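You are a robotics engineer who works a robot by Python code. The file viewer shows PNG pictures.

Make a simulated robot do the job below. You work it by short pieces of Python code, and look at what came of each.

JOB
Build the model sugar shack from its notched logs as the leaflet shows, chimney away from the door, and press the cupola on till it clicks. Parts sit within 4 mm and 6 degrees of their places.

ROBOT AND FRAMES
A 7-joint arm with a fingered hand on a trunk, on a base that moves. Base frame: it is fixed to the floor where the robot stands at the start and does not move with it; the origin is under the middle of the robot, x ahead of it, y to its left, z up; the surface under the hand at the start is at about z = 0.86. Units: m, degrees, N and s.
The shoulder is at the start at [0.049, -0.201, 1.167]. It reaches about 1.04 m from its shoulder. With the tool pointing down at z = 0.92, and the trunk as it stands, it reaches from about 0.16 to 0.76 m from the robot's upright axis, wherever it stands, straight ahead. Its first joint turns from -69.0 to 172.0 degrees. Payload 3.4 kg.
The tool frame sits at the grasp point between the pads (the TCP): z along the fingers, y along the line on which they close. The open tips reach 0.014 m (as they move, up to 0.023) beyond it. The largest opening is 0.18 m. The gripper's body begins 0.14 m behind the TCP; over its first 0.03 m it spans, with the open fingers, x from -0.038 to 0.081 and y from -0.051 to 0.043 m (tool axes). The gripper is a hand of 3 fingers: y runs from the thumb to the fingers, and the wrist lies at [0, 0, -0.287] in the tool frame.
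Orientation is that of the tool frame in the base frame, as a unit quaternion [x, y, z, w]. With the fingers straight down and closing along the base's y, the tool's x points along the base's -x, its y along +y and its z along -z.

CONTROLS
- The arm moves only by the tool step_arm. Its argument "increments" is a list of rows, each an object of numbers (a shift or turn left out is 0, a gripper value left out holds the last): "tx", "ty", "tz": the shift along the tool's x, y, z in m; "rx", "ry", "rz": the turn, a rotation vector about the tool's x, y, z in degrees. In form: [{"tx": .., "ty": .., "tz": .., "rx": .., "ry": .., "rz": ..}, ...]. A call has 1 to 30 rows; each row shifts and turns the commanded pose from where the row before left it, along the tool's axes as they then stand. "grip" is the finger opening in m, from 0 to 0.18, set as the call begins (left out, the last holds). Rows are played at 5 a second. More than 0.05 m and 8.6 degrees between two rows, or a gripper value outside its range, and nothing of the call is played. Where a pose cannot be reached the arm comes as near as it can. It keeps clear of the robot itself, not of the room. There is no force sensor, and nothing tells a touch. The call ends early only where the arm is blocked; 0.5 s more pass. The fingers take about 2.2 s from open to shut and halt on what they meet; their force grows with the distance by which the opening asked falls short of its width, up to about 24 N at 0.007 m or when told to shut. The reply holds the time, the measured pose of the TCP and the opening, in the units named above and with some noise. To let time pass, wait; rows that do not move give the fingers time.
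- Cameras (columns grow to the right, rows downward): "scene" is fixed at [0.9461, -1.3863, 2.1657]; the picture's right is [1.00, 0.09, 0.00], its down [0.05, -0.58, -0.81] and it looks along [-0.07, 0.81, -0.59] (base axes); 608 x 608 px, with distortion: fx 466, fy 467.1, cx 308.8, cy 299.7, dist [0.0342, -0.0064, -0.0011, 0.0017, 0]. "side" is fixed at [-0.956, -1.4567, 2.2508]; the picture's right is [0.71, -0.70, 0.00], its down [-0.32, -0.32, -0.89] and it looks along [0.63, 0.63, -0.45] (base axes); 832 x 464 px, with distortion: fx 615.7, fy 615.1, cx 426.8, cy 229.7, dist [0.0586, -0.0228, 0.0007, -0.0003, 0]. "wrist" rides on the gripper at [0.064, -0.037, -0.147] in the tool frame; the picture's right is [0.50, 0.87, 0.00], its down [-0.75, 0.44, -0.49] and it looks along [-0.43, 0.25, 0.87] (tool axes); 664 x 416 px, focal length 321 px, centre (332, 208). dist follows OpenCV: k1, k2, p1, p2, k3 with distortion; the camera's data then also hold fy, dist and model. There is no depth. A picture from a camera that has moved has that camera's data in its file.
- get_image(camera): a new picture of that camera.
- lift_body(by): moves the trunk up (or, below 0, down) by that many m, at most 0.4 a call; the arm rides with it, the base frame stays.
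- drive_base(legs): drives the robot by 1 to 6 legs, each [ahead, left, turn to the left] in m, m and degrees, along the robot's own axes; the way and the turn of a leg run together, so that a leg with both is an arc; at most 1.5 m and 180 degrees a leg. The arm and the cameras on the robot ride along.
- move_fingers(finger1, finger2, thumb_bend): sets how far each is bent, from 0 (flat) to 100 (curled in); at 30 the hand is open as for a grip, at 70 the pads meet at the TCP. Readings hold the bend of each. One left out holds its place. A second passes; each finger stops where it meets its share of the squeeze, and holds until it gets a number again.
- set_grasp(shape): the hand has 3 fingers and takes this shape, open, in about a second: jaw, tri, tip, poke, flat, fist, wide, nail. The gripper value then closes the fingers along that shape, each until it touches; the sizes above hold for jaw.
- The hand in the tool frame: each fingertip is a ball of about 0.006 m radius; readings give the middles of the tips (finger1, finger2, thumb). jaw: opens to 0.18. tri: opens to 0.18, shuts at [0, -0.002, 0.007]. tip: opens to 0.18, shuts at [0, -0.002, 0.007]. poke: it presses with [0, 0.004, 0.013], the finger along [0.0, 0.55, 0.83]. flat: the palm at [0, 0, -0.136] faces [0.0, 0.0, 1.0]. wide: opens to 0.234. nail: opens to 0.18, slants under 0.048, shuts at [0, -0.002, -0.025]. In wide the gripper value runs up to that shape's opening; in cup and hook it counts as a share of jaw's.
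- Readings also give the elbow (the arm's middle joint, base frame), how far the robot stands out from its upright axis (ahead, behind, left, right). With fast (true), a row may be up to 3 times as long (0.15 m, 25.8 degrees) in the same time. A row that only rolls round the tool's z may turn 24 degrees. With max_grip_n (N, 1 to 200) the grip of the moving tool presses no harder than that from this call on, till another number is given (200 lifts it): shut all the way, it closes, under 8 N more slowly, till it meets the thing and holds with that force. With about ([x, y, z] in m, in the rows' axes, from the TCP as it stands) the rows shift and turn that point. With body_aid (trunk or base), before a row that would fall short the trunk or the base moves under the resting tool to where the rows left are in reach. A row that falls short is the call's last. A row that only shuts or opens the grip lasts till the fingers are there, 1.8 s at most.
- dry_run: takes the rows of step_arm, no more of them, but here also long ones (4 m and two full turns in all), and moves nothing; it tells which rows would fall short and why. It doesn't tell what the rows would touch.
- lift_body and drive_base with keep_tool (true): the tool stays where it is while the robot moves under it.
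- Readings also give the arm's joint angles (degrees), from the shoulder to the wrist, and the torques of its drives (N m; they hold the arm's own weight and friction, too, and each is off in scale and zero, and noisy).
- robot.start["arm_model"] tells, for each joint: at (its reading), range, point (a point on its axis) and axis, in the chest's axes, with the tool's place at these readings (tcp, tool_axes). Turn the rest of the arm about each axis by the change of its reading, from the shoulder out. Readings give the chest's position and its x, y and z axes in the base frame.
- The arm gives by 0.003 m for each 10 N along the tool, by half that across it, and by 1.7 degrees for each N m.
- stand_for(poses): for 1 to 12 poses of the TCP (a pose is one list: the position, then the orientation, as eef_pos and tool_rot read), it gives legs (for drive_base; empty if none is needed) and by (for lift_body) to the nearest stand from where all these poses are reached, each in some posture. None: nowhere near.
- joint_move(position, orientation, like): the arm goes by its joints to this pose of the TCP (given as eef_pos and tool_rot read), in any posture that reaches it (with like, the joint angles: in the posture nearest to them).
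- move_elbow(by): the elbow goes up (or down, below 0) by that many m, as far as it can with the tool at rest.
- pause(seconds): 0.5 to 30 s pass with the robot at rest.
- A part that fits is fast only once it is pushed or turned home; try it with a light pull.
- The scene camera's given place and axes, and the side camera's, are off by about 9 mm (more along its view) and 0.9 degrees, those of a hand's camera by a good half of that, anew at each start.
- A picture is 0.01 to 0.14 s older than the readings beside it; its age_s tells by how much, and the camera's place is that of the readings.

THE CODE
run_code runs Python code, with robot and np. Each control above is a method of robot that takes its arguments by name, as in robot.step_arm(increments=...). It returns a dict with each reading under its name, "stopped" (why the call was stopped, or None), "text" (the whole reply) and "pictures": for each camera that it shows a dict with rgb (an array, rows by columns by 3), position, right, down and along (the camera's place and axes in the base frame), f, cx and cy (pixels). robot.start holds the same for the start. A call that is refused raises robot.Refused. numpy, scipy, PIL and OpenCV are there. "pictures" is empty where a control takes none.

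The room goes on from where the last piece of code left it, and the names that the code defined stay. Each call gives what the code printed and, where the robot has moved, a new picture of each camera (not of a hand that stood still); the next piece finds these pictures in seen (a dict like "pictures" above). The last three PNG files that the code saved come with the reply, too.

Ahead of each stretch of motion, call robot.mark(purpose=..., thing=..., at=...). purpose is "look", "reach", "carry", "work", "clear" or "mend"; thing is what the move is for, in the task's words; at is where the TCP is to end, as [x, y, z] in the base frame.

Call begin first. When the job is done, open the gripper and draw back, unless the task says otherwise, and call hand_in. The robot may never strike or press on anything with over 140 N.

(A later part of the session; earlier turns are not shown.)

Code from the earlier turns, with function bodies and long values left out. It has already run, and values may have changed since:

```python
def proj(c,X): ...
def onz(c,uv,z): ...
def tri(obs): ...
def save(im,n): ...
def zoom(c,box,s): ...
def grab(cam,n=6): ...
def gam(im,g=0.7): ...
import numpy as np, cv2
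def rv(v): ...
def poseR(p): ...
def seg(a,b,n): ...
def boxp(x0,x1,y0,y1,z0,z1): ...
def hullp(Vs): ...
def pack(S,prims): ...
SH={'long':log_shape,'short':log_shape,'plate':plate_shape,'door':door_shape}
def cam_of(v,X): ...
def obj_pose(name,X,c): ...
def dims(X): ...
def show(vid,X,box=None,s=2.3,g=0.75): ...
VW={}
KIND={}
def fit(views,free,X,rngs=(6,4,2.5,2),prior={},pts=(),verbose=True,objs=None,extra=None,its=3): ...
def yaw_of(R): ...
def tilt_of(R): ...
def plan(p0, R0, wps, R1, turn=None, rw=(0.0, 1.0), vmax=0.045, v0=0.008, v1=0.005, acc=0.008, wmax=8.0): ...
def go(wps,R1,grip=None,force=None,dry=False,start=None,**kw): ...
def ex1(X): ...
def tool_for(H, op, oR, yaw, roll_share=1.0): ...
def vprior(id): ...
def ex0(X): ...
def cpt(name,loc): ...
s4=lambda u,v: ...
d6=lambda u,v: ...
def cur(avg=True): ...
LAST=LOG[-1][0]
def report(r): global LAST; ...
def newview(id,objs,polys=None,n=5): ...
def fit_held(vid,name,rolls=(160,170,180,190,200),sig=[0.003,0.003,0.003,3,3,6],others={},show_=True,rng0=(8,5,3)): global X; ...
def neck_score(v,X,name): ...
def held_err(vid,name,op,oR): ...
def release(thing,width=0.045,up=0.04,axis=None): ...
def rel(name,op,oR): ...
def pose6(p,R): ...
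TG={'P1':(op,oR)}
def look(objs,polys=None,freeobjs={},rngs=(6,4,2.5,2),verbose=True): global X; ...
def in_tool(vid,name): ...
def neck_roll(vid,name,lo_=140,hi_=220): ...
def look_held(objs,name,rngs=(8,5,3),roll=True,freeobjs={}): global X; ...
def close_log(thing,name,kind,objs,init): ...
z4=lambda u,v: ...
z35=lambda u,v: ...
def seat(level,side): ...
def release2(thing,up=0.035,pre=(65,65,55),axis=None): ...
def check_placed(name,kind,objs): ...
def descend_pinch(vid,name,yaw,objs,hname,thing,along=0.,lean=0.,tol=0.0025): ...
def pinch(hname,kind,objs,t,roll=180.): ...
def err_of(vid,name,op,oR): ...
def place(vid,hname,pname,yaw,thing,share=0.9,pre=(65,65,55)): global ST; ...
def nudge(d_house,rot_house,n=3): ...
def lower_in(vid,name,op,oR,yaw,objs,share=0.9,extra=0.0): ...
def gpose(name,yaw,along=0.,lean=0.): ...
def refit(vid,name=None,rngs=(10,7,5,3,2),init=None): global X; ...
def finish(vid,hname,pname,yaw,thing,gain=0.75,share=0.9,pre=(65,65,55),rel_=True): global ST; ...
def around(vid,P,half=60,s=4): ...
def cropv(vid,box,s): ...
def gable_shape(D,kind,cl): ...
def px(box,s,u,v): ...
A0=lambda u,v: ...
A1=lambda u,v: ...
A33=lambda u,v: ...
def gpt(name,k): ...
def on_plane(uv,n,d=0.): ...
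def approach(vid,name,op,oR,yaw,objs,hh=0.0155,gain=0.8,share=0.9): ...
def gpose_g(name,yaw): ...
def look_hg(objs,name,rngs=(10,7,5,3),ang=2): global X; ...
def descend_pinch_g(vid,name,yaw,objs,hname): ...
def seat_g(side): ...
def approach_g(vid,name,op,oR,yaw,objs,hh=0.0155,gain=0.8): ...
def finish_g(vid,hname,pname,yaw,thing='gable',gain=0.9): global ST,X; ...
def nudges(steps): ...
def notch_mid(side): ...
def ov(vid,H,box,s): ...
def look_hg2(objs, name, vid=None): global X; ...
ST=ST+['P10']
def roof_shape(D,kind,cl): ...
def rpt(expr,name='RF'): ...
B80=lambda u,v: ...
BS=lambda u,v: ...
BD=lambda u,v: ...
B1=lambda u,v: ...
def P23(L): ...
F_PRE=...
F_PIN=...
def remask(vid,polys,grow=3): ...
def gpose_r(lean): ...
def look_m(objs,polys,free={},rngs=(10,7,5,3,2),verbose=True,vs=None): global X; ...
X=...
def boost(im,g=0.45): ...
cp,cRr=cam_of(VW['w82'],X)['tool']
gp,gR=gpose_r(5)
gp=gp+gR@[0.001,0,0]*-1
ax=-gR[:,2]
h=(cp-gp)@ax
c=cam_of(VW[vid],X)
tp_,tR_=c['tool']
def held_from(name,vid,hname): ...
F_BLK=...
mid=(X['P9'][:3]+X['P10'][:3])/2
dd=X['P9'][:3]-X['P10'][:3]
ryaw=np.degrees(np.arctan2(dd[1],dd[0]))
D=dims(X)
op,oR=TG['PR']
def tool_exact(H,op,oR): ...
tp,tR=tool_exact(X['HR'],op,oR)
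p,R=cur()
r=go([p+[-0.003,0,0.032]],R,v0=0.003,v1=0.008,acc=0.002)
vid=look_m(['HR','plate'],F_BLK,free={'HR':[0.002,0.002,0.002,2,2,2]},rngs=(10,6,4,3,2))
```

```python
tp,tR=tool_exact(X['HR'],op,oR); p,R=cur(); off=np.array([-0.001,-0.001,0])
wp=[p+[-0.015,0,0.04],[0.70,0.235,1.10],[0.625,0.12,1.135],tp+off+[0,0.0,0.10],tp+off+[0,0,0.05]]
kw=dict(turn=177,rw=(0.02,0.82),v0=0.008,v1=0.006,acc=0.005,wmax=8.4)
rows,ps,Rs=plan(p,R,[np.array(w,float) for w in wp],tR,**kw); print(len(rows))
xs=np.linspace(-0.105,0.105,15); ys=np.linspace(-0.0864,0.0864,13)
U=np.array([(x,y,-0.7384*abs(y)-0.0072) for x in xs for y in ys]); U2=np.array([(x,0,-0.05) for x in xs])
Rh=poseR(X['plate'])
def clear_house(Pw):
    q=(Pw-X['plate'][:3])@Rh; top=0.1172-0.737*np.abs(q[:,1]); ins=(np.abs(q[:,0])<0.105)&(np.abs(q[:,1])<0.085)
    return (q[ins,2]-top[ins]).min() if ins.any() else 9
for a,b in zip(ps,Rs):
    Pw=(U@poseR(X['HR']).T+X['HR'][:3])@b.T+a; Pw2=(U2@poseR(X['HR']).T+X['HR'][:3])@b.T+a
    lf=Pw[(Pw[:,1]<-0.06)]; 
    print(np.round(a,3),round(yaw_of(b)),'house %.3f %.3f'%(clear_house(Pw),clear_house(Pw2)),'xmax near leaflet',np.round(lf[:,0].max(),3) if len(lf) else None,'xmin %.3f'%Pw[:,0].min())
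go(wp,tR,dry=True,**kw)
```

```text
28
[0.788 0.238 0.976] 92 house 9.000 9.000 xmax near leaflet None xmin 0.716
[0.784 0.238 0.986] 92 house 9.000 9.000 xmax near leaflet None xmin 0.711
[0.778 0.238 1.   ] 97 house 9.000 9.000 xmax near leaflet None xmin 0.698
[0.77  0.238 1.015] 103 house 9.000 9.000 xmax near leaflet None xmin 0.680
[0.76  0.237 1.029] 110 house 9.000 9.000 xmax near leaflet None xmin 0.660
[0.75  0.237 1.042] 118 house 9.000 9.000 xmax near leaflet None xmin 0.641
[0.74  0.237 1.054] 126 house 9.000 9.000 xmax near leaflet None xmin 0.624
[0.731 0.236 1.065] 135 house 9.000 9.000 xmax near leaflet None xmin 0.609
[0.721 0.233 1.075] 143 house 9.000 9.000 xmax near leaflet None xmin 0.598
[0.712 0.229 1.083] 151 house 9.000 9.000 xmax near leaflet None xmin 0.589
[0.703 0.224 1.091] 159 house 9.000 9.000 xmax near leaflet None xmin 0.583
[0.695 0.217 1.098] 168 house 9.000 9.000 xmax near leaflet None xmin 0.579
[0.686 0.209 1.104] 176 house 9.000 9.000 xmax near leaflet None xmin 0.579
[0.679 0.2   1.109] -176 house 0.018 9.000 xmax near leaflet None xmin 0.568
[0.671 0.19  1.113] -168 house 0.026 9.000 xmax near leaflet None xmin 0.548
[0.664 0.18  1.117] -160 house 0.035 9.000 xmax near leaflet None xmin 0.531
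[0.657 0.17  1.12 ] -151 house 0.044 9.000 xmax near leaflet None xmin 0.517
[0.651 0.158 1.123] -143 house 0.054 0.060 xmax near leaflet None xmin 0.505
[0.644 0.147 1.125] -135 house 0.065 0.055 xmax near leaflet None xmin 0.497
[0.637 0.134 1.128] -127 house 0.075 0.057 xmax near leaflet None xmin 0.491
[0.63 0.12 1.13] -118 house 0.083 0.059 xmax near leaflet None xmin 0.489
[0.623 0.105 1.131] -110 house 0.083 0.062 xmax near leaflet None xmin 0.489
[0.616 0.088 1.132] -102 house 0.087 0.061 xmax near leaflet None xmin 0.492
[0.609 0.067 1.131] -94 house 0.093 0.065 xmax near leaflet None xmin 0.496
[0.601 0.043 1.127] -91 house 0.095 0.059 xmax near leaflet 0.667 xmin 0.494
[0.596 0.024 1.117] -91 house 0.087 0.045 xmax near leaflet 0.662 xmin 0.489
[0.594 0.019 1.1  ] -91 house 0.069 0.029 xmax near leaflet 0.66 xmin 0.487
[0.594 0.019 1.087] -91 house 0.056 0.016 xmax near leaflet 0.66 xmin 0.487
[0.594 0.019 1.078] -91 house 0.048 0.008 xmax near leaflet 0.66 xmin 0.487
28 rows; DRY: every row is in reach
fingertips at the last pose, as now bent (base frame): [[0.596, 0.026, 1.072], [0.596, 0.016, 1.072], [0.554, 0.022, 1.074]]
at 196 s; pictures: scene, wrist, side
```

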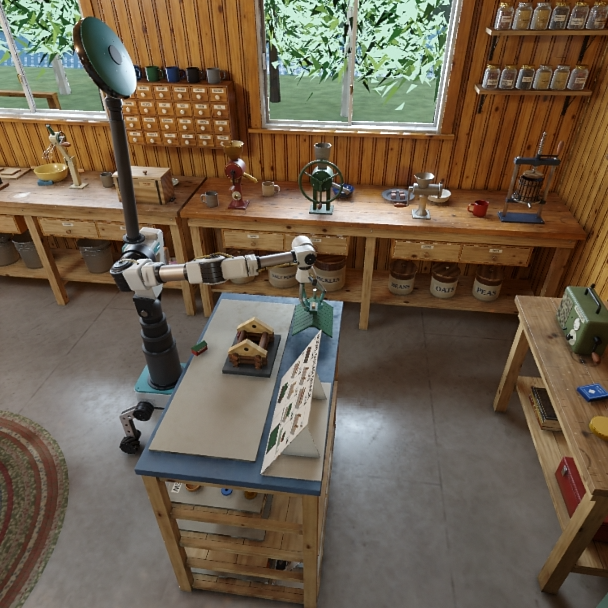

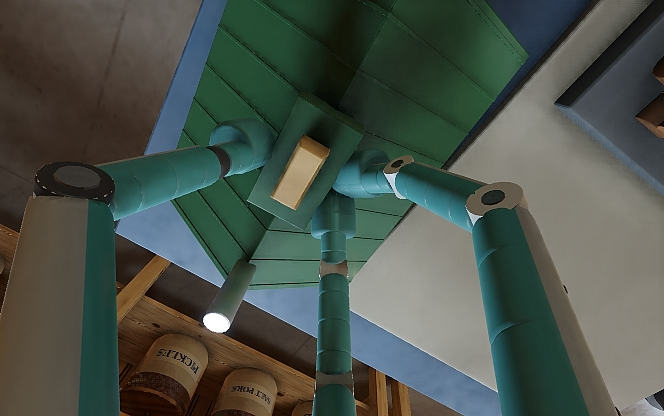

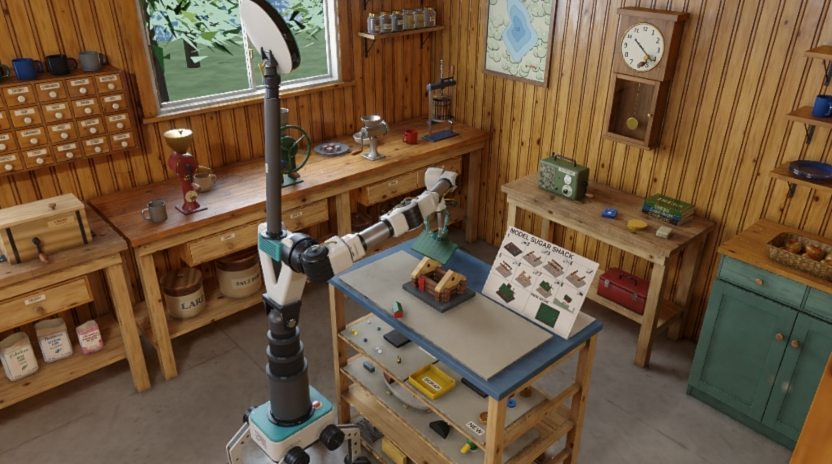

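```python
wp[1]=[0.70,0.24,1.105]
r=go(wp,tR,**kw)
vid=look_m(['HR']+ST,F_BLK,free={'HR':[0.002,0.002,0.002,2,2,2]},rngs=(10,6,4,3,2)); save(show(vid,X),'a.png'); held_err(vid,'HR',op,oR)
sc=grab('scene',12); sd=grab('side',12)
save(np.hstack([gam(zoom(sc,(215,295,290,385),9)),gam(zoom(sd,(395,230,485,320),9))]),'b.png')
```

```text
28 rows
t 202.5 stopped None tcp [0.5927 0.0211 1.0786] yaw -91.57 tilt [-0.05  5.55] grip 0.0271
  tips [[0.005, 0.0026, 0.0058], [-0.0044, 0.0031, 0.0059], [-0.0001, -0.0381, 0.008]] q [121.2, 49.2, -101.5, 74.5, -74.0, 107.4, -152.6] tau [21.37, -4.37, 9.92, -1.58, 1.26, -0.04, 0.1]
w86 HR:235/0.16
v:w86 [0.0001 0.0001 -0.0001 0.00 0.00 0.00] +- [0.0030 0.0030 0.0030 0.06 0.06 0.06]
HR [0.0020 -0.0181 0.0099 -180.37 0.23 -174.78] +- [0.0001 0.0000 0.0001 0.04 0.06 0.04]
off (house along, across, up) mm [ 1.1  2.5 50.2] rot (own x,y,z) deg [-0.3 -0.4 -0.1]
at 202 s; pictures: scene, wrist, side, a.png, b.png
```

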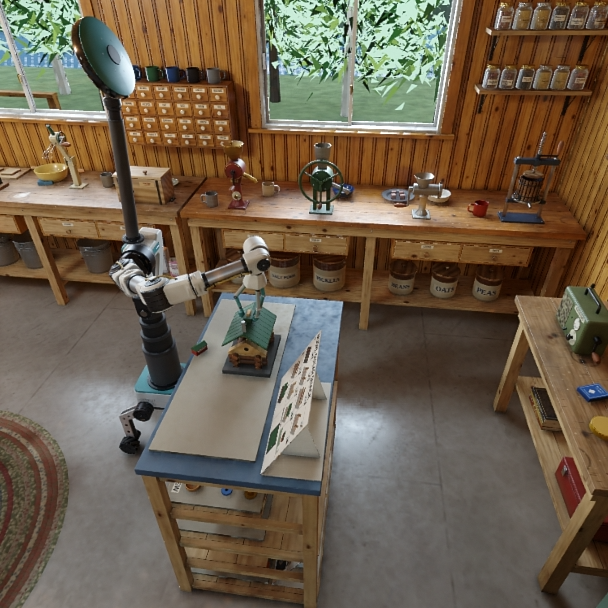

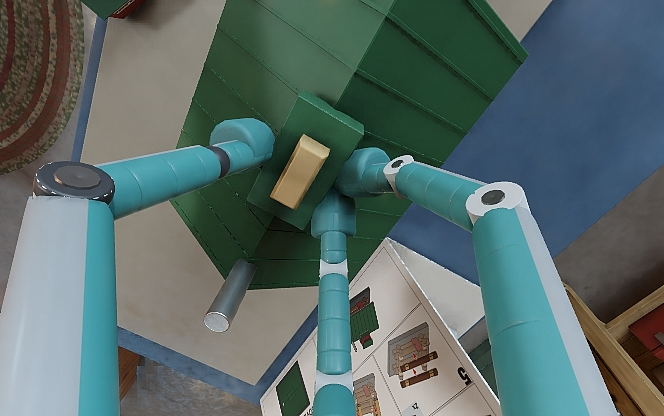

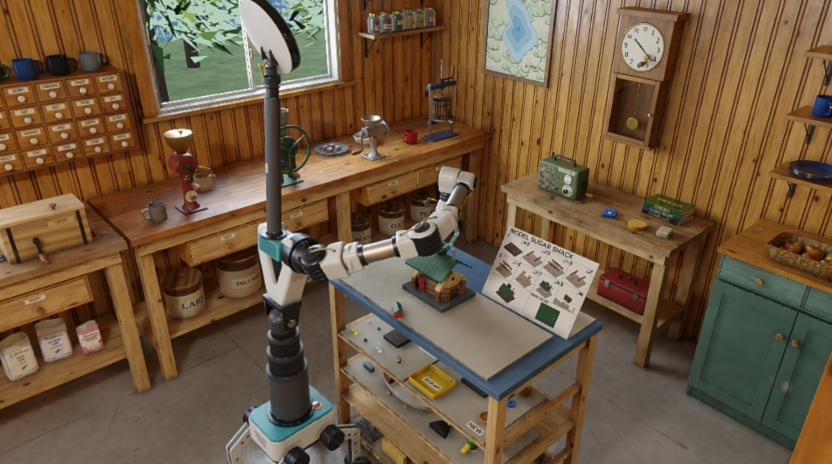

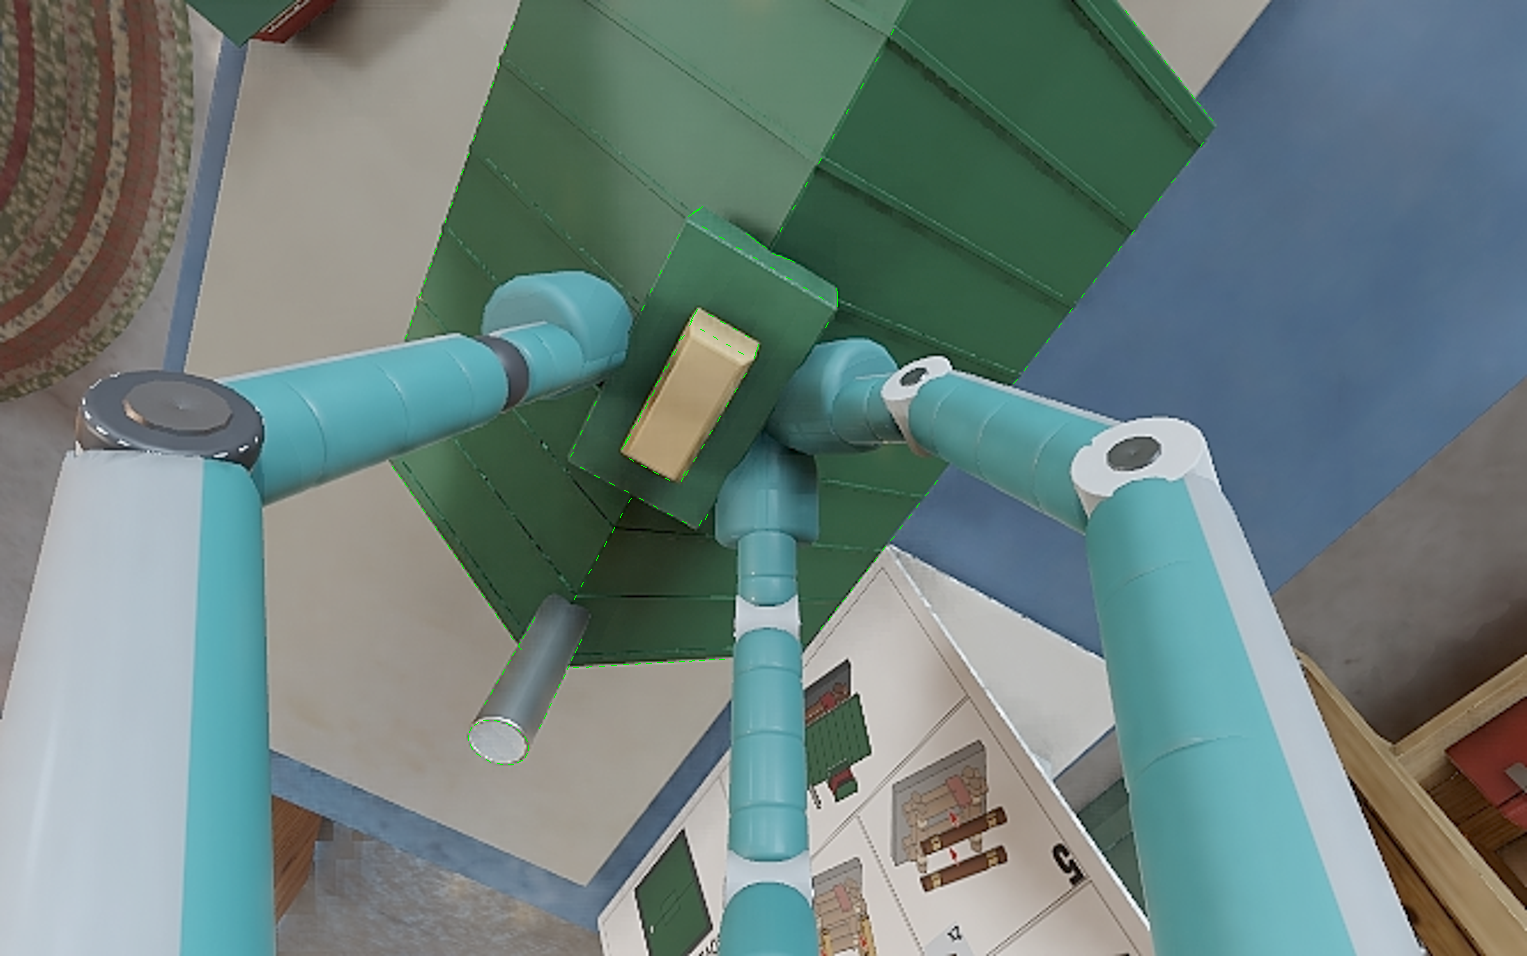

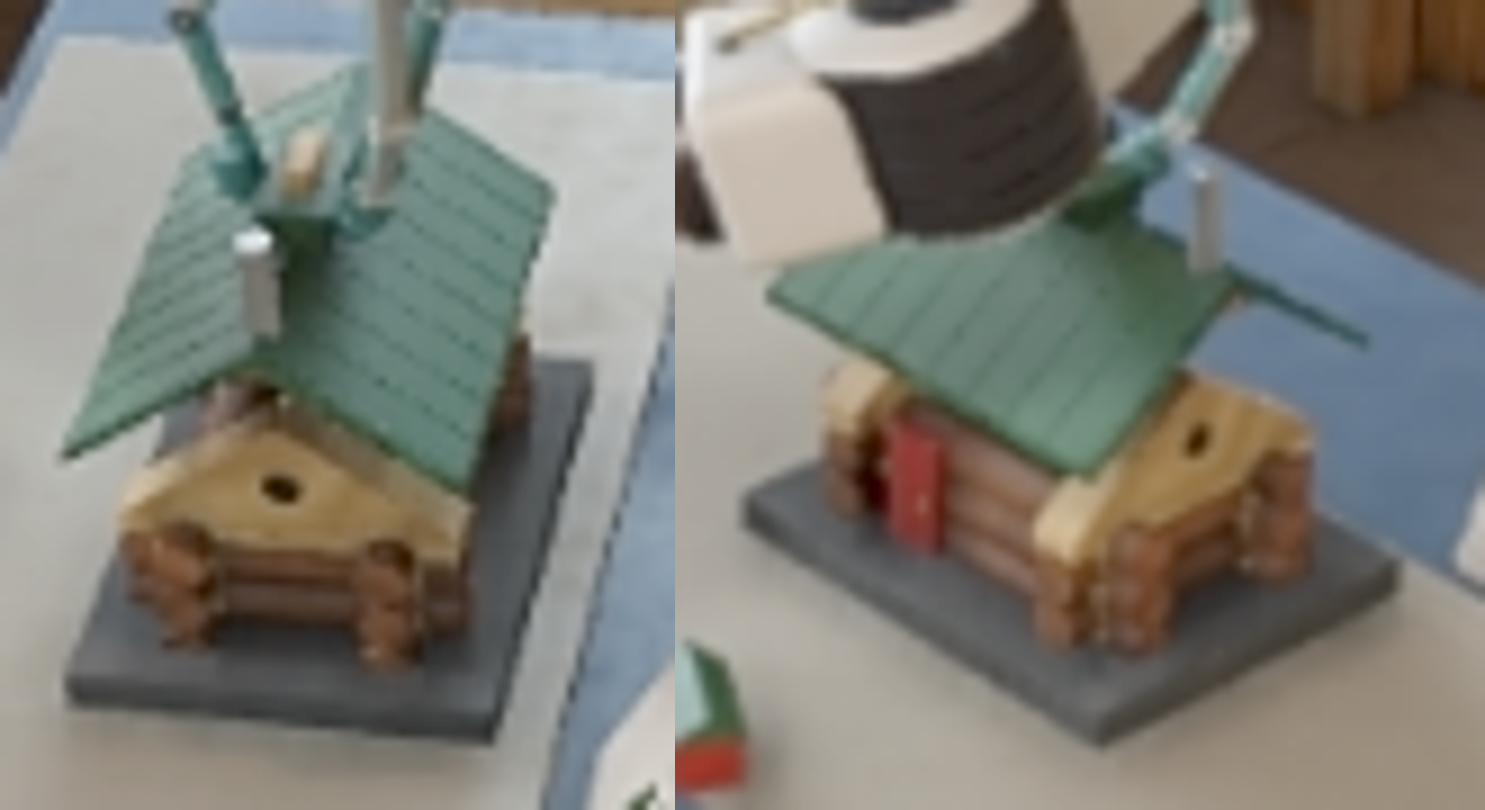

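```python
P=np.array([0.352,0.022,0.895]); L=[]
for v in VW:
    c=cam_of(VW[v],X); u=proj(c,np.array([P]))[0]; H_,W_=VW[v]['mask'].shape
    if -10<u[0]<W_+10 and -20<u[1]<H_+10 and (P-c['position'])@c['along']>0: L.append((v,np.round(u).astype(int).tolist(),round(float(np.linalg.norm(P-c['position'])),2)))
print(L)
ims=[around(v,P,45,5.5)[0] for v in ['w40','w49','w54','w71','w28','w0']]
save(np.vstack([np.hstack(ims[:3]),np.hstack(ims[3:])]),'a.png')
```

```text
[('w0', [583, 234], 0.58), ('w1', [480, 171], 0.45), ('w2', [498, 62], 0.29), ('w3', [528, 76], 0.22), ('w4', [584, 88], 0.18), ('w5', [471, 196], 0.18), ('w6', [464, 193], 0.18), ('s1', [199, 348], 1.99), ('d1', [397, 309], 2.41), ('w8', [468, 203], 0.18), ('w9', [468, 204], 0.18), ('w10', [455, 186], 0.19), ('w22', [225, 348], 0.31), ('w23', [217, 385], 0.29), ('w24', [218, 385], 0.29), ('w25', [647, 334], 0.34), ('w26', [660, 352], 0.33), ('w27', [658, 362], 0.33), ('w28', [618, 319], 0.35), ('w35', [9, -20], 0.27), ('w36', [554, 365], 0.37), ('w37', [573, 404], 0.36), ('w38', [574, 405], 0.36), ('w39', [279, 353], 0.37), ('w40', [272, 378], 0.36), ('w41', [276, 347], 0.38), ('w46', [119, 308], 0.36), ('w47', [125, 319], 0.35), ('w48', [116, 334], 0.34), ('w49', [132, 302], 0.36), ('w53', [49, -3], 0.28), ('w54', [11, -8], 0.27), ('w55', [56, -3], 0.29), ('w66', [286, 313], 0.41), ('w67', [287, 323], 0.4), ('w68', [286, 332], 0.39), ('w69', [286, 333], 0.39), ('w70', [285, 334], 0.39), ('w71', [290, 307], 0.42), ('s2', [199, 348], 1.99), ('s3', [199, 348], 1.99), ('d3', [397, 309], 2.41), ('w86', [119, -19], 0.41)]
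at 202 s; pictures: a.png
```

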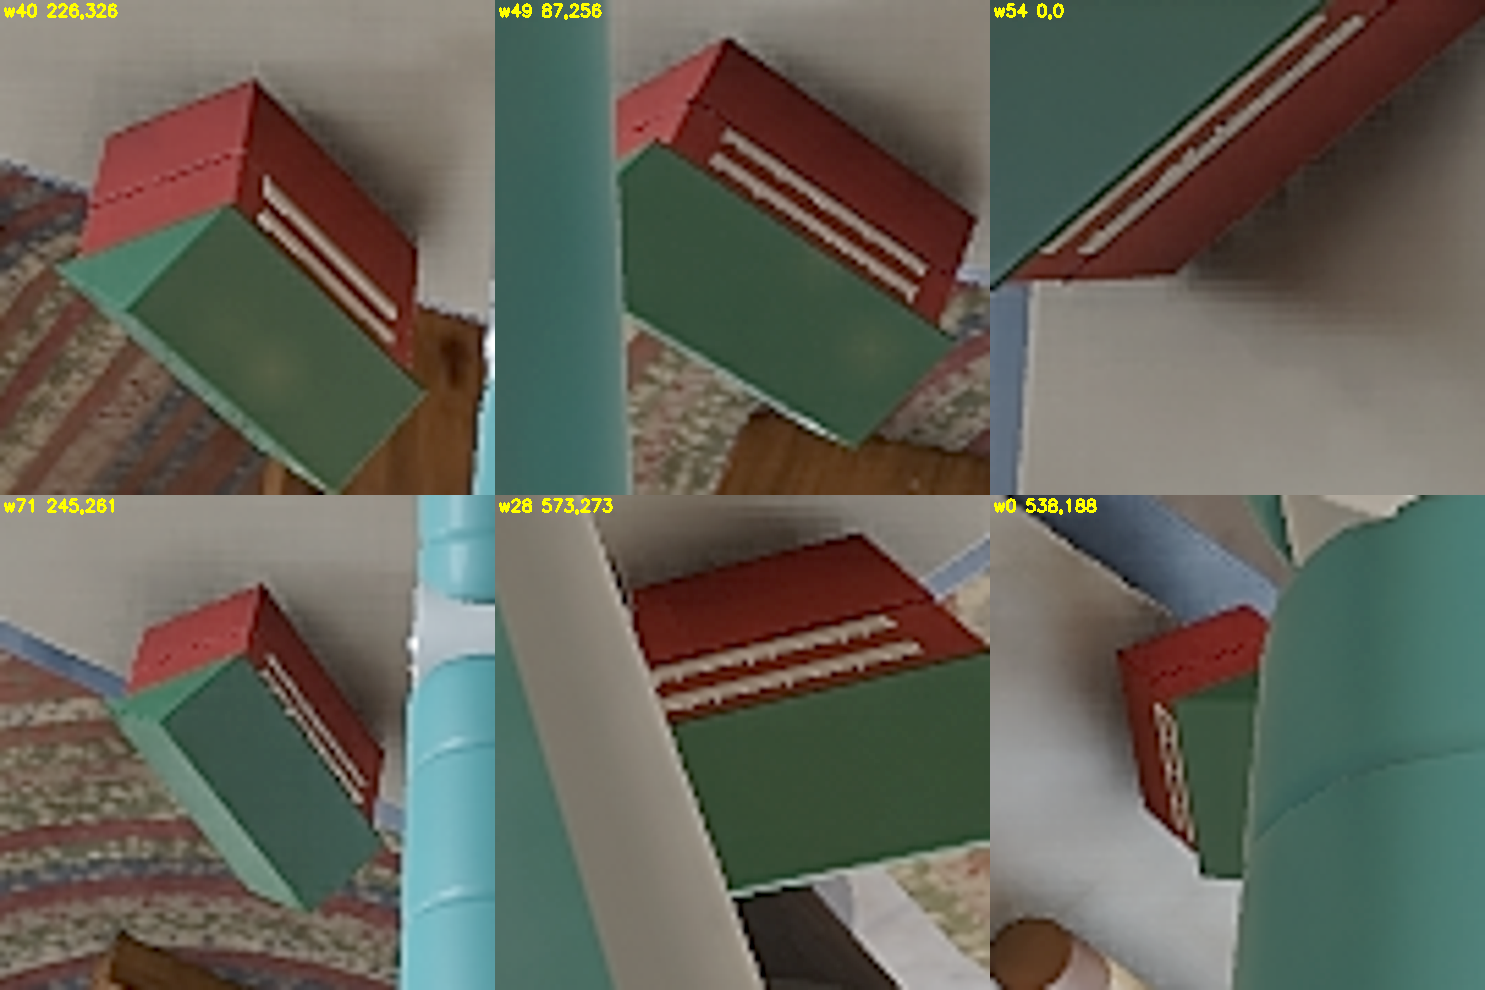

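```python
def cup_shape(D,kind,cl):
    ul,uw,uh,vl,vw,vh=[D[n] for n in ('ul','uw','uh','vl','vw','vh')]; S=[seg((-vl,0,uh+vh),(vl,0,uh+vh),16)]
    for s in (1,-1):
        S+=[seg((-ul,s*uw,0),(ul,s*uw,0),14),seg((s*ul,-uw,0),(s*ul,uw,0),8),seg((-vl,s*vw,uh),(vl,s*vw,uh),16),seg((s*vl,-vw,uh),(s*vl,vw,uh),9)]
        for s2 in (1,-1): S+=[seg((s*ul,s2*uw,0),(s*ul,s2*uw,uh),7),seg((s*vl,s2*vw,uh),(s*vl,0,uh+vh),6)]
    return pack(S,[boxp(-ul,ul,-uw,uw,0,uh+1e-4),hullp(np.array([(x,y,z) for x in (-vl,vl) for y,z in ((-vw,uh),(vw,uh),(0,uh+vh))]))])
SH['cup']=cup_shape; KIND['CU']='cup'
for k,v in dict(ul=0.028,uw=0.015,uh=0.025,vl=0.031,vw=0.018,vh=0.013).items(): X['d:'+k]=np.array([v])
X['CU']=np.array([0.352,0.022,0.876,56,0,0])
E=['ul,-uw,0','ul,uw,0','-ul,-uw,0','vl,-vw,uh','vl,vw,uh','vl,0,uh+vh','-vl,-vw,uh','-vl,0,uh+vh']
CPt=[('w40',px((226,326),5.5,*uv),e) for uv,e in zip([(255,79),(106,137),(417,243),(228,205),(57,266),(125,314),(428,392),(333,495)],E)]
CPt+=[('w71',px((245,261),5.5,uv[0],uv[1]-495),e) for uv,e in zip([(261,584),(146,630),(384,748),(243,655),(106,706),(160,722),(385,849),(310,914)],E)]
CPt+=[('w49',px((87,256),5.5,uv[0]-495,uv[1]),E[i]) for uv,i in [((728,38),0),((975,218),2),((657,140),3),((958,342),6),((856,447),7)]]
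CPt+=[('w54',px((0,0),5.5,1177-990,272),E[2]),('w28',px((573,273),5.5,860-495,534-495),E[0])]
cpts=[(v,rpt(e,'CU'),uv,0.6) for v,uv,e in CPt]; UD={'d:'+k:0.003 for k in ('ul','uw','uh','vl','vw','vh')}
X=fit([],dict(UD,CU=[0.01,0.01,0.0003,10,0,0]),X,rngs=(0,0),pts=cpts)
CV=['w25','w26','w27','w28','w39','w40','w41','w46','w47','w48','w49','w53','w54','w55','w66','w67','w68','w69','w70','w71']
for v in CV: VW[v]['objs']=list(dict.fromkeys(VW[v]['objs']+['CU']))
for v in ['w39','w40','w46','w47','w48','w66','w67','w68','w69','w70']: remask(v,F_PIN)
X=fit(CV,dict({k:0.001 for k in UD},CU=[0.002,0.002,0.0003,2,0,0]),X,rngs=(2.5,2,1.5),objs=['CU'],pts=[(a,b,c_,1.2) for a,b,c_,d in cpts])
def shw(v,P,half=45,s=5.5):
    u=proj(cam_of(VW[v],X),np.array([P]))[0]; H_,W_=VW[v]['mask'].shape
    x0=int(np.clip(u[0]-half,0,W_-2*half)); y0=int(np.clip(u[1]-half,0,H_-2*half)); return show(v,X,(x0,y0,x0+2*half,y0+2*half),s)
VW['w86']['objs']=VW['w86']['objs']+['CU']
ims=[shw(v,P) for v in ['w40','w49','w54','w71','w28','w86']]
save(np.vstack([np.hstack(ims[:3]),np.hstack(ims[3:])]),'a.png')
```

```text
pts [10.9, 11.3, 3.0, 12.6, -2.6, -0.7, 0.6, -1.2, 1.7, -2.2, 1.2, -2.3, -2.1, 0.1, -0.5, -0.8, 8.0, 11.7, 0.7, 13.1, -2.4, -0.3, -0.6, 1.9, 0.6, 0.8, 0.1, 1.9, -1.5, 2.3, -0.8, 2.6, 18.0, 12.9, -2.4, -0.8, 5.7, 2.2, 3.3, 2.8, 4.1, 2.0, -2.7, -7.5, -47.6, 10.2]
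d:ul [0.0166] +- [0.0002]
d:uw [0.0212] +- [0.0002]
d:uh [0.0201] +- [0.0003]
d:vl [0.0327] +- [0.0002]
d:vw [0.0169] +- [0.0003]
d:vh [0.0135] +- [0.0004]
CU [0.3386 0.0178 0.8730 54.92 0.00 0.00] +- [0.0004 0.0002 0.0003 0.30 0.00 0.00]
w25 CU:25/1.13
w26 CU:21/1.32
w27 CU:20/1.48
w28 CU:21/1.24
w39 CU:88/0.38
w40 CU:83/0.86
w41 CU:65/0.52
w46 CU:18/0.45
w47 CU:25/0.68
w48 CU:17/0.27
w49 CU:43/0.54
w53 CU:15/0.76
w54 CU:10/0.77
w55 CU:9/0.95
w66 CU:100/0.57
w67 CU:96/0.49
w68 CU:89/0.41
w69 CU:95/0.27
w70 CU:87/0.30
w71 CU:74/0.63
pts [10.8, 10.6, 3.4, 12.2, -2.6, -1.8, 0.7, -1.5, 0.5, -1.7, 0.7, -2.7, -0.8, -0.1, 0.2, -1.1, 7.9, 10.9, 1.1, 12.6, -2.4, -1.5, -0.4, 1.1, -0.3, 0.7, -0.2, 1.1, -0.5, 1.8, -0.3, 2.0, 17.3, 12.0, -3.2, -2.2, 4.7, 1.4, 3.7, 2.2, 4.0, 1.3, 1.0, -7.2, -49.5, 10.3]
d:ul [0.0162] +- [0.0001]
d:uw [0.0210] +- [0.0001]
d:uh [0.0210] +- [0.0002]
d:vl [0.0328] +- [0.0001]
d:vw [0.0178] +- [0.0001]
d:vh [0.0128] +- [0.0001]
CU [0.3408 0.0184 0.8736 55.68 0.00 0.00] +- [0.0003 0.0001 0.0002 0.15 0.00 0.00]
at 202 s; pictures: a.png
```

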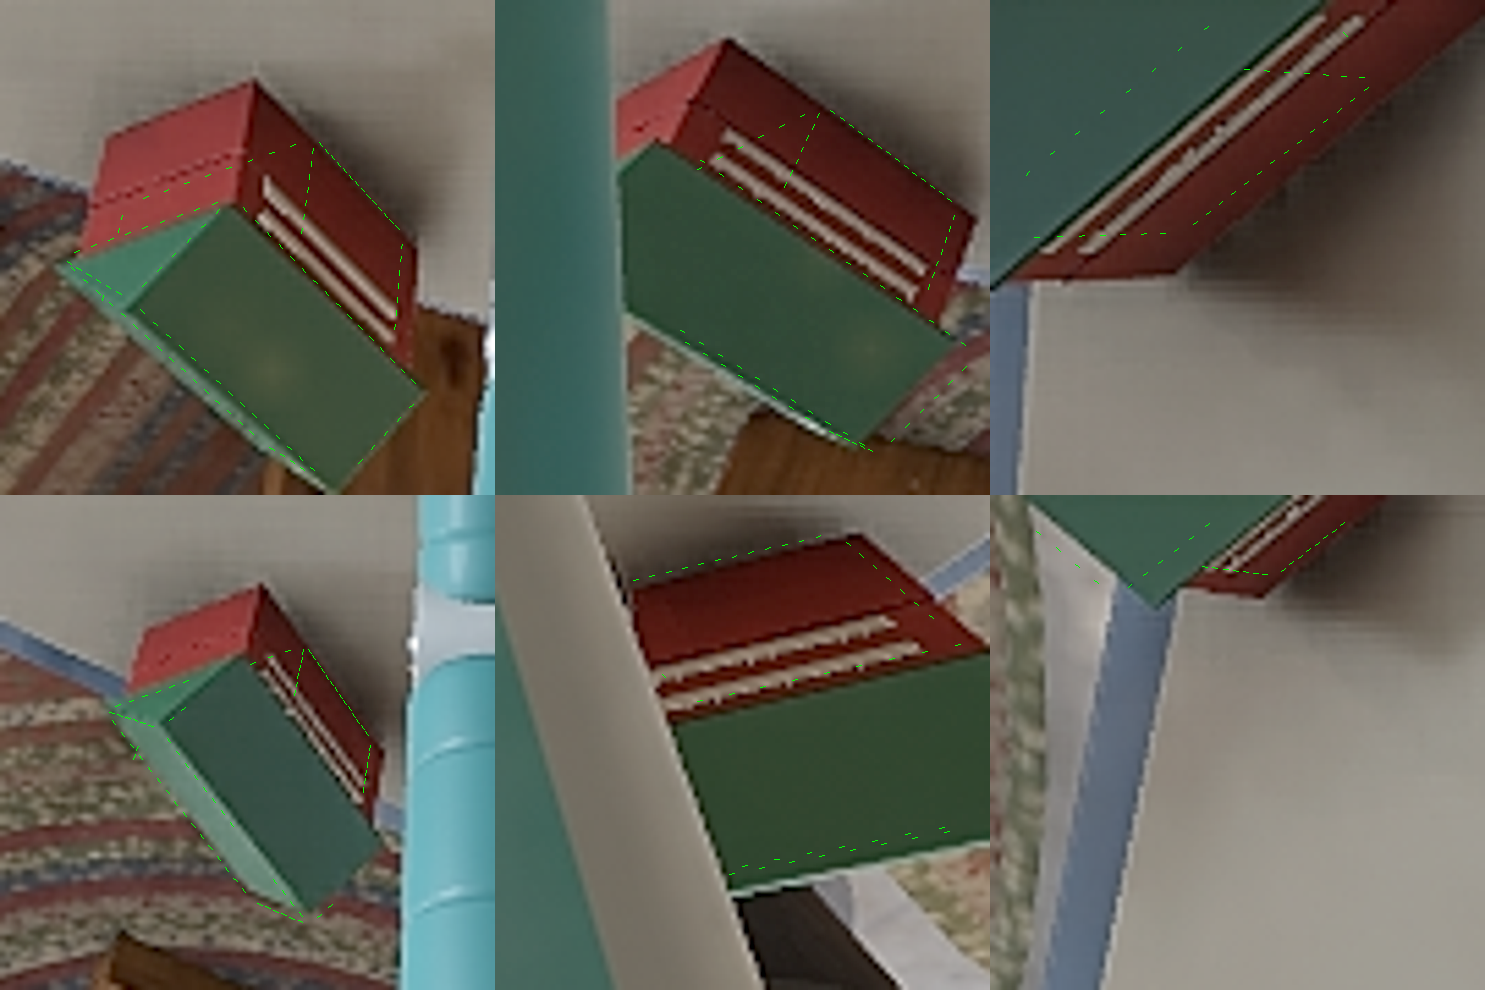

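```python
for k,v in dict(ul=0.028,uw=0.015,uh=0.025,vl=0.031,vw=0.018,vh=0.013).items(): X['d:'+k]=np.array([v])
X['CU']=np.array([0.352,0.022,0.876,56,0,0]); CPt[-1]=(CPt[-1][0],CPt[-1][1],E[2])
cpts=[(v,rpt(e,'CU'),uv,0.6) for v,uv,e in CPt]
X=fit([],dict(UD,CU=[0.01,0.01,0.0003,10,0,0]),X,rngs=(0,0),pts=cpts)
X=fit(CV,dict({k:0.001 for k in UD},CU=[0.002,0.002,0.0003,2,0,0]),X,rngs=(2.5,2,1.5),objs=['CU'],pts=[(a,b,c_,1.2) for a,b,c_,d in cpts])
ims=[shw(v,P) for v in ['w40','w49','w54','w71','w28','w86']]
save(np.vstack([np.hstack(ims[:3]),np.hstack(ims[3:])]),'a.png')
c=cam_of(VW['w86'],X); print('mat',onz(c,np.array([[246,42],[183,380],[588,886],[272,750],[730,702],[1270,0],[1197,98]])/2.3,0.876))
c=cam_of(VW['w81'],X); print('mat',onz(c,np.array([[1114,666],[1527,300],[0,88]])/2.3,0.876))
print('leaflet corner',tri([(cam_of(VW['w86'],X),np.array([890,545])/2.3),(cam_of(VW['w80'],X),np.array([542,430])/2.3),(cam_of(VW['w62'],X),np.array([810,602])/2.3),(cam_of(VW['w71'],X),np.array([1355,180])/2.3)]))
```

```text
pts [0.5, 0.2, 0.9, 0.0, 0.5, 0.6, 0.5, -0.3, -0.2, 0.4, 0.1, -0.4, -0.1, 0.0, 0.5, 0.1, 0.4, 0.0, -0.0, 0.2, 0.0, 0.2, -0.4, -0.5, -0.4, -0.1, -0.3, 0.1, 0.1, -1.0, 0.1, -0.2, 0.0, 0.1, -0.1, -0.4, -0.8, 0.2, -0.5, -0.1, -0.7, 0.1, -0.5, -0.8, 0.2, -1.8]
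d:ul [0.0277] +- [0.0002]
d:uw [0.0160] +- [0.0003]
d:uh [0.0264] +- [0.0003]
d:vl [0.0310] +- [0.0002]
d:vw [0.0177] +- [0.0003]
d:vh [0.0129] +- [0.0004]
CU [0.3518 0.0219 0.8761 57.22 0.00 0.00] +- [0.0003 0.0001 0.0003 0.28 0.00 0.00]
w25 CU:57/0.33
w26 CU:53/0.40
w27 CU:45/0.20
w28 CU:26/0.85
w39 CU:106/0.38
w40 CU:101/0.50
w41 CU:86/0.16
w46 CU:23/0.17
w47 CU:31/0.10
w48 CU:22/0.42
w49 CU:54/0.51
w53 CU:42/0.45
w54 CU:30/0.21
w55 CU:24/0.19
w66 CU:119/0.18
w67 CU:114/0.19
w68 CU:114/0.20
w69 CU:113/0.24
w70 CU:114/0.26
w71 CU:84/0.16
pts [0.4, 0.3, 0.8, -0.0, 0.9, 1.5, 1.2, -0.1, -0.8, 1.0, 0.1, 0.1, 0.7, 0.7, 0.7, 1.0, 0.3, -0.3, -0.0, -0.2, 0.3, 0.6, 0.2, -0.9, -0.9, -0.1, -0.3, -0.0, 0.8, -0.9, 0.3, 0.1, -1.1, -0.3, -0.3, 0.2, -1.1, -0.2, -0.4, 0.2, -1.2, 0.7, -0.7, 0.2, 0.6, -1.3]
d:ul [0.0281] +- [0.0001]
d:uw [0.0158] +- [0.0001]
d:uh [0.0264] +- [0.0001]
d:vl [0.0312] +- [0.0001]
d:vw [0.0182] +- [0.0000]
d:vh [0.0129] +- [0.0001]
CU [0.3534 0.0222 0.8776 56.98 0.00 0.00] +- [0.0001 0.0000 0.0001 0.08 0.00 0.00]
mat [[ 0.33413049 -0.01896802  0.876     ]
 [ 0.33094715 -0.20113694  0.876     ]
 [ 0.68446731 -0.47113801  0.876     ]
 [ 0.43196463 -0.46719446  0.876     ]
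 [ 0.69026707 -0.24166713  0.876     ]
 [ 0.70070635  0.19368643  0.876     ]
 [ 0.70059732  0.1553894   0.876     ]]
mat [[ 0.70787578  0.38949732  0.876     ]
 [ 0.45243317  0.39649634  0.876     ]
 [ 0.69210698 -0.2115187   0.876     ]]
leaflet corner (array([ 0.71602498, -0.0948939 ,  0.86676289]), [array([-0.2,  0.7]), array([-0.2,  0.6]), array([-0.6, -0.7]), array([-0.7, -0.4])])
at 202 s; pictures: a.png
```

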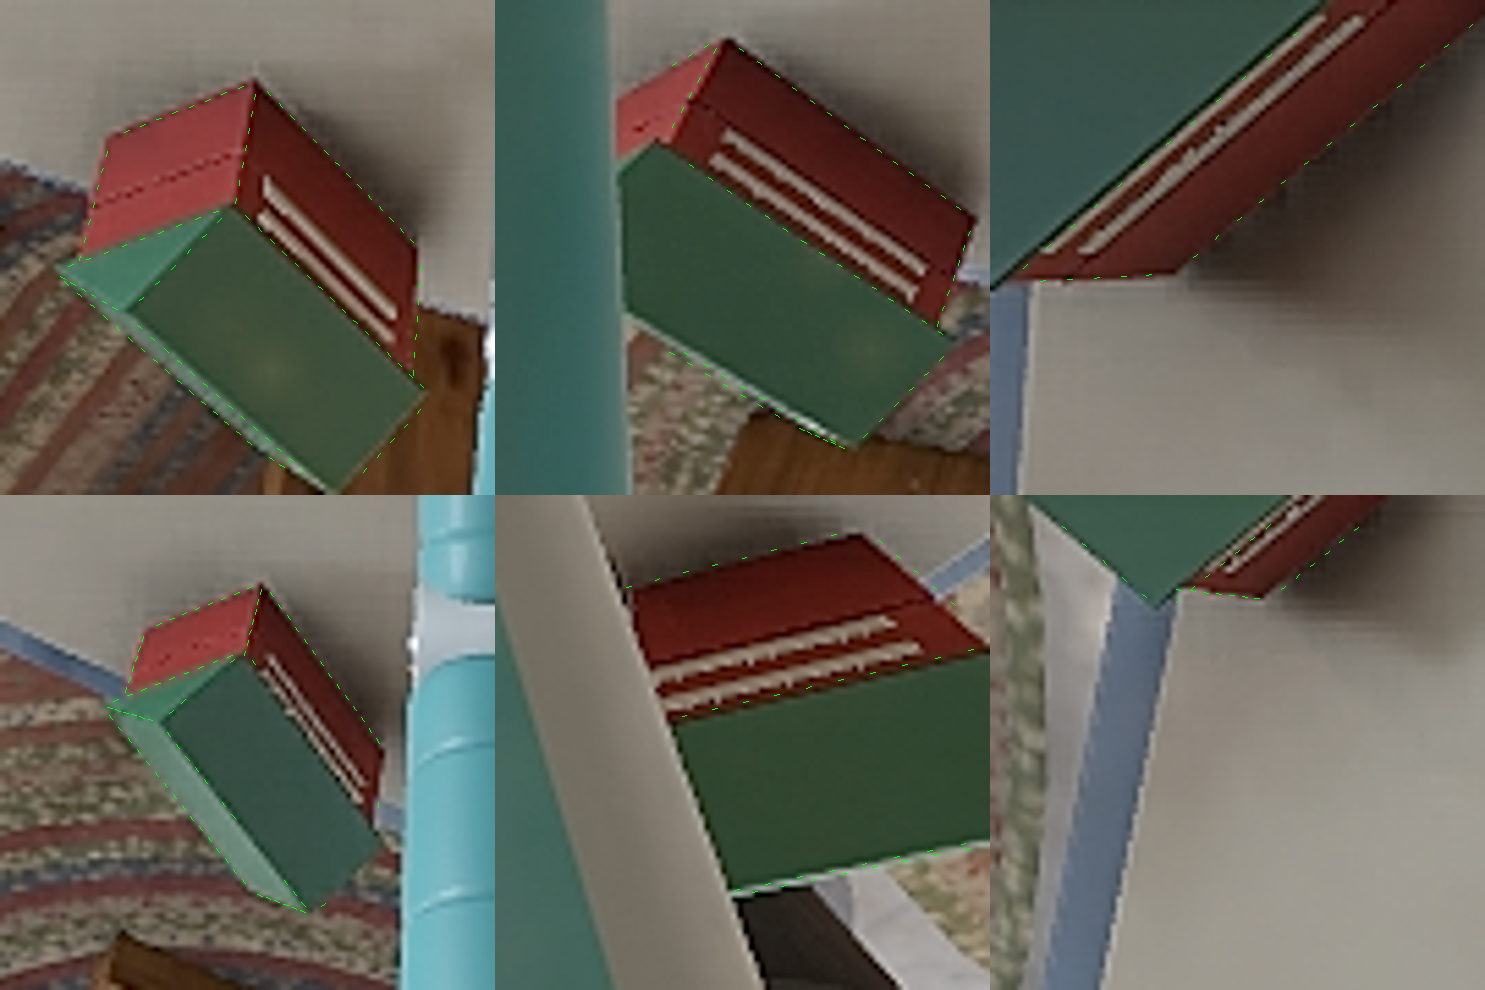

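```python
def mat_shape(D,kind,cl):
    a,b=D['ma'],D['mb']; return pack([seg((-a,s*b,0),(a,s*b,0),60) for s in (1,-1)]+[seg((s*a,-b,0),(s*a,b,0),140) for s in (1,-1)],[])
def leaf_shape(D,kind,cl):
    return pack([seg((0,0,0),(0,-0.42,0),70),seg((0,0,0),(0.29,0,0),70)],[hullp(np.array([(x,y,z) for x in (0.001,0.29) for y in (-0.001,-0.42) for z in (-0.001,-0.002)]))])
SH['mat']=mat_shape; KIND['MT']='mat'; SH['leaf']=leaf_shape; KIND['LF']='leaf'
X['d:ma']=np.array([0.181]); X['d:mb']=np.array([0.431]); X['MT']=np.array([0.515,-0.037,0.876,-1.5,0,0]); X['LF']=np.array([0.716,-0.095,0.867,-1.6,-58,0])
REF=['w53','w54','w55','w59','w60','w61','w62','w75','w76','w79','w80','w81','w66','w70','w71']
for v in REF+['w86']: VW[v]['objs']=list(dict.fromkeys(VW[v]['objs']+['MT','LF']))
def online(v,uv):
    def g(Xa):
        c=cam_of(VW[v],Xa); p,R=obj_pose('LF',Xa,c); a,b=proj(c,np.array([p,p+R[:,0]*0.1])); t=(b-a)/np.linalg.norm(b-a); d=np.array(uv)/2.3-a; return np.array([d[0]*t[1]-d[1]*t[0]])
    return g
G_=[online('w62',(985,956)),online('w59',(1015,956)),online('w80',(255,956)),online('w53',(1150,935)),online('w71',(1527,113))]
X=fit([],{'LF':[0.001,0.001,0.001,2,10,0]},X,rngs=(0,0),extra=lambda Xa:np.concatenate([g(Xa) for g in G_]))
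X=fit(REF,{'LF':[0.003,0.003,0.003,2,3,0],'MT':[0.005,0.005,0.0005,1,0,0],'d:ma':0.005,'d:mb':0.005},X,rngs=(8,5,3,2),objs=['MT','LF'])
save(show('w59',X),'a.png')
X=fit(['w86'],{'v:w86':[0.003,0.003,0.003,0.06,0.06,0.06]},X,rngs=(5,3,2),prior={'v:w86':vprior('w86')}); held_err('w86','HR',op,oR); save(show('w86',X),'b.png')
```

```text
LF [0.7177 -0.0922 0.8663 -0.18 -67.04 0.00] +- [0.0009 0.0009 0.0010 0.68 0.57 0.00]
w53 MT:111/0.27 LF:46/0.09
w54 MT:40/0.25 LF:38/0.10
w55 MT:60/0.08 LF:49/0.27
w59 MT:54/0.08 LF:73/0.13
w60 MT:54/0.10 LF:63/0.39
w61 MT:58/0.73 LF:54/0.53
w62 MT:61/0.22 LF:72/0.19
w75 MT:71/0.17 LF:60/0.24
w76 MT:65/0.08 LF:56/0.37
w79 MT:65/0.07 LF:49/0.40
w80 MT:91/0.07 LF:85/0.40
w81 MT:100/0.16 LF:32/0.64
w66 MT:127/0.24 LF:26/0.12
w70 MT:92/0.23 LF:11/0.18
w71 MT:125/0.34 LF:27/0.40
LF [0.7139 -0.0946 0.8691 -0.45 -60.13 0.00] +- [0.0001 0.0001 0.0002 0.04 0.11 0.00]
MT [0.5158 -0.0380 0.8768 -1.57 0.00 0.00] +- [0.0000 0.0002 0.0001 0.01 0.00 0.00]
d:ma [0.1800] +- [0.0001]
d:mb [0.4310] +- [0.0003]
w86 HR:238/0.17 P9:6/0.39 P10:2/0.34 CU:25/0.06 MT:112/0.05 LF:96/0.09
v:w86 [0.0020 0.0007 0.0007 -0.04 0.04 -0.03] +- [0.0002 0.0001 0.0002 0.03 0.03 0.02]
off (house along, across, up) mm [ 1.8  0.7 51.1] rot (own x,y,z) deg [-0.4 -0.4 -0.2]
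at 202 s; pictures: a.png, b.png
```

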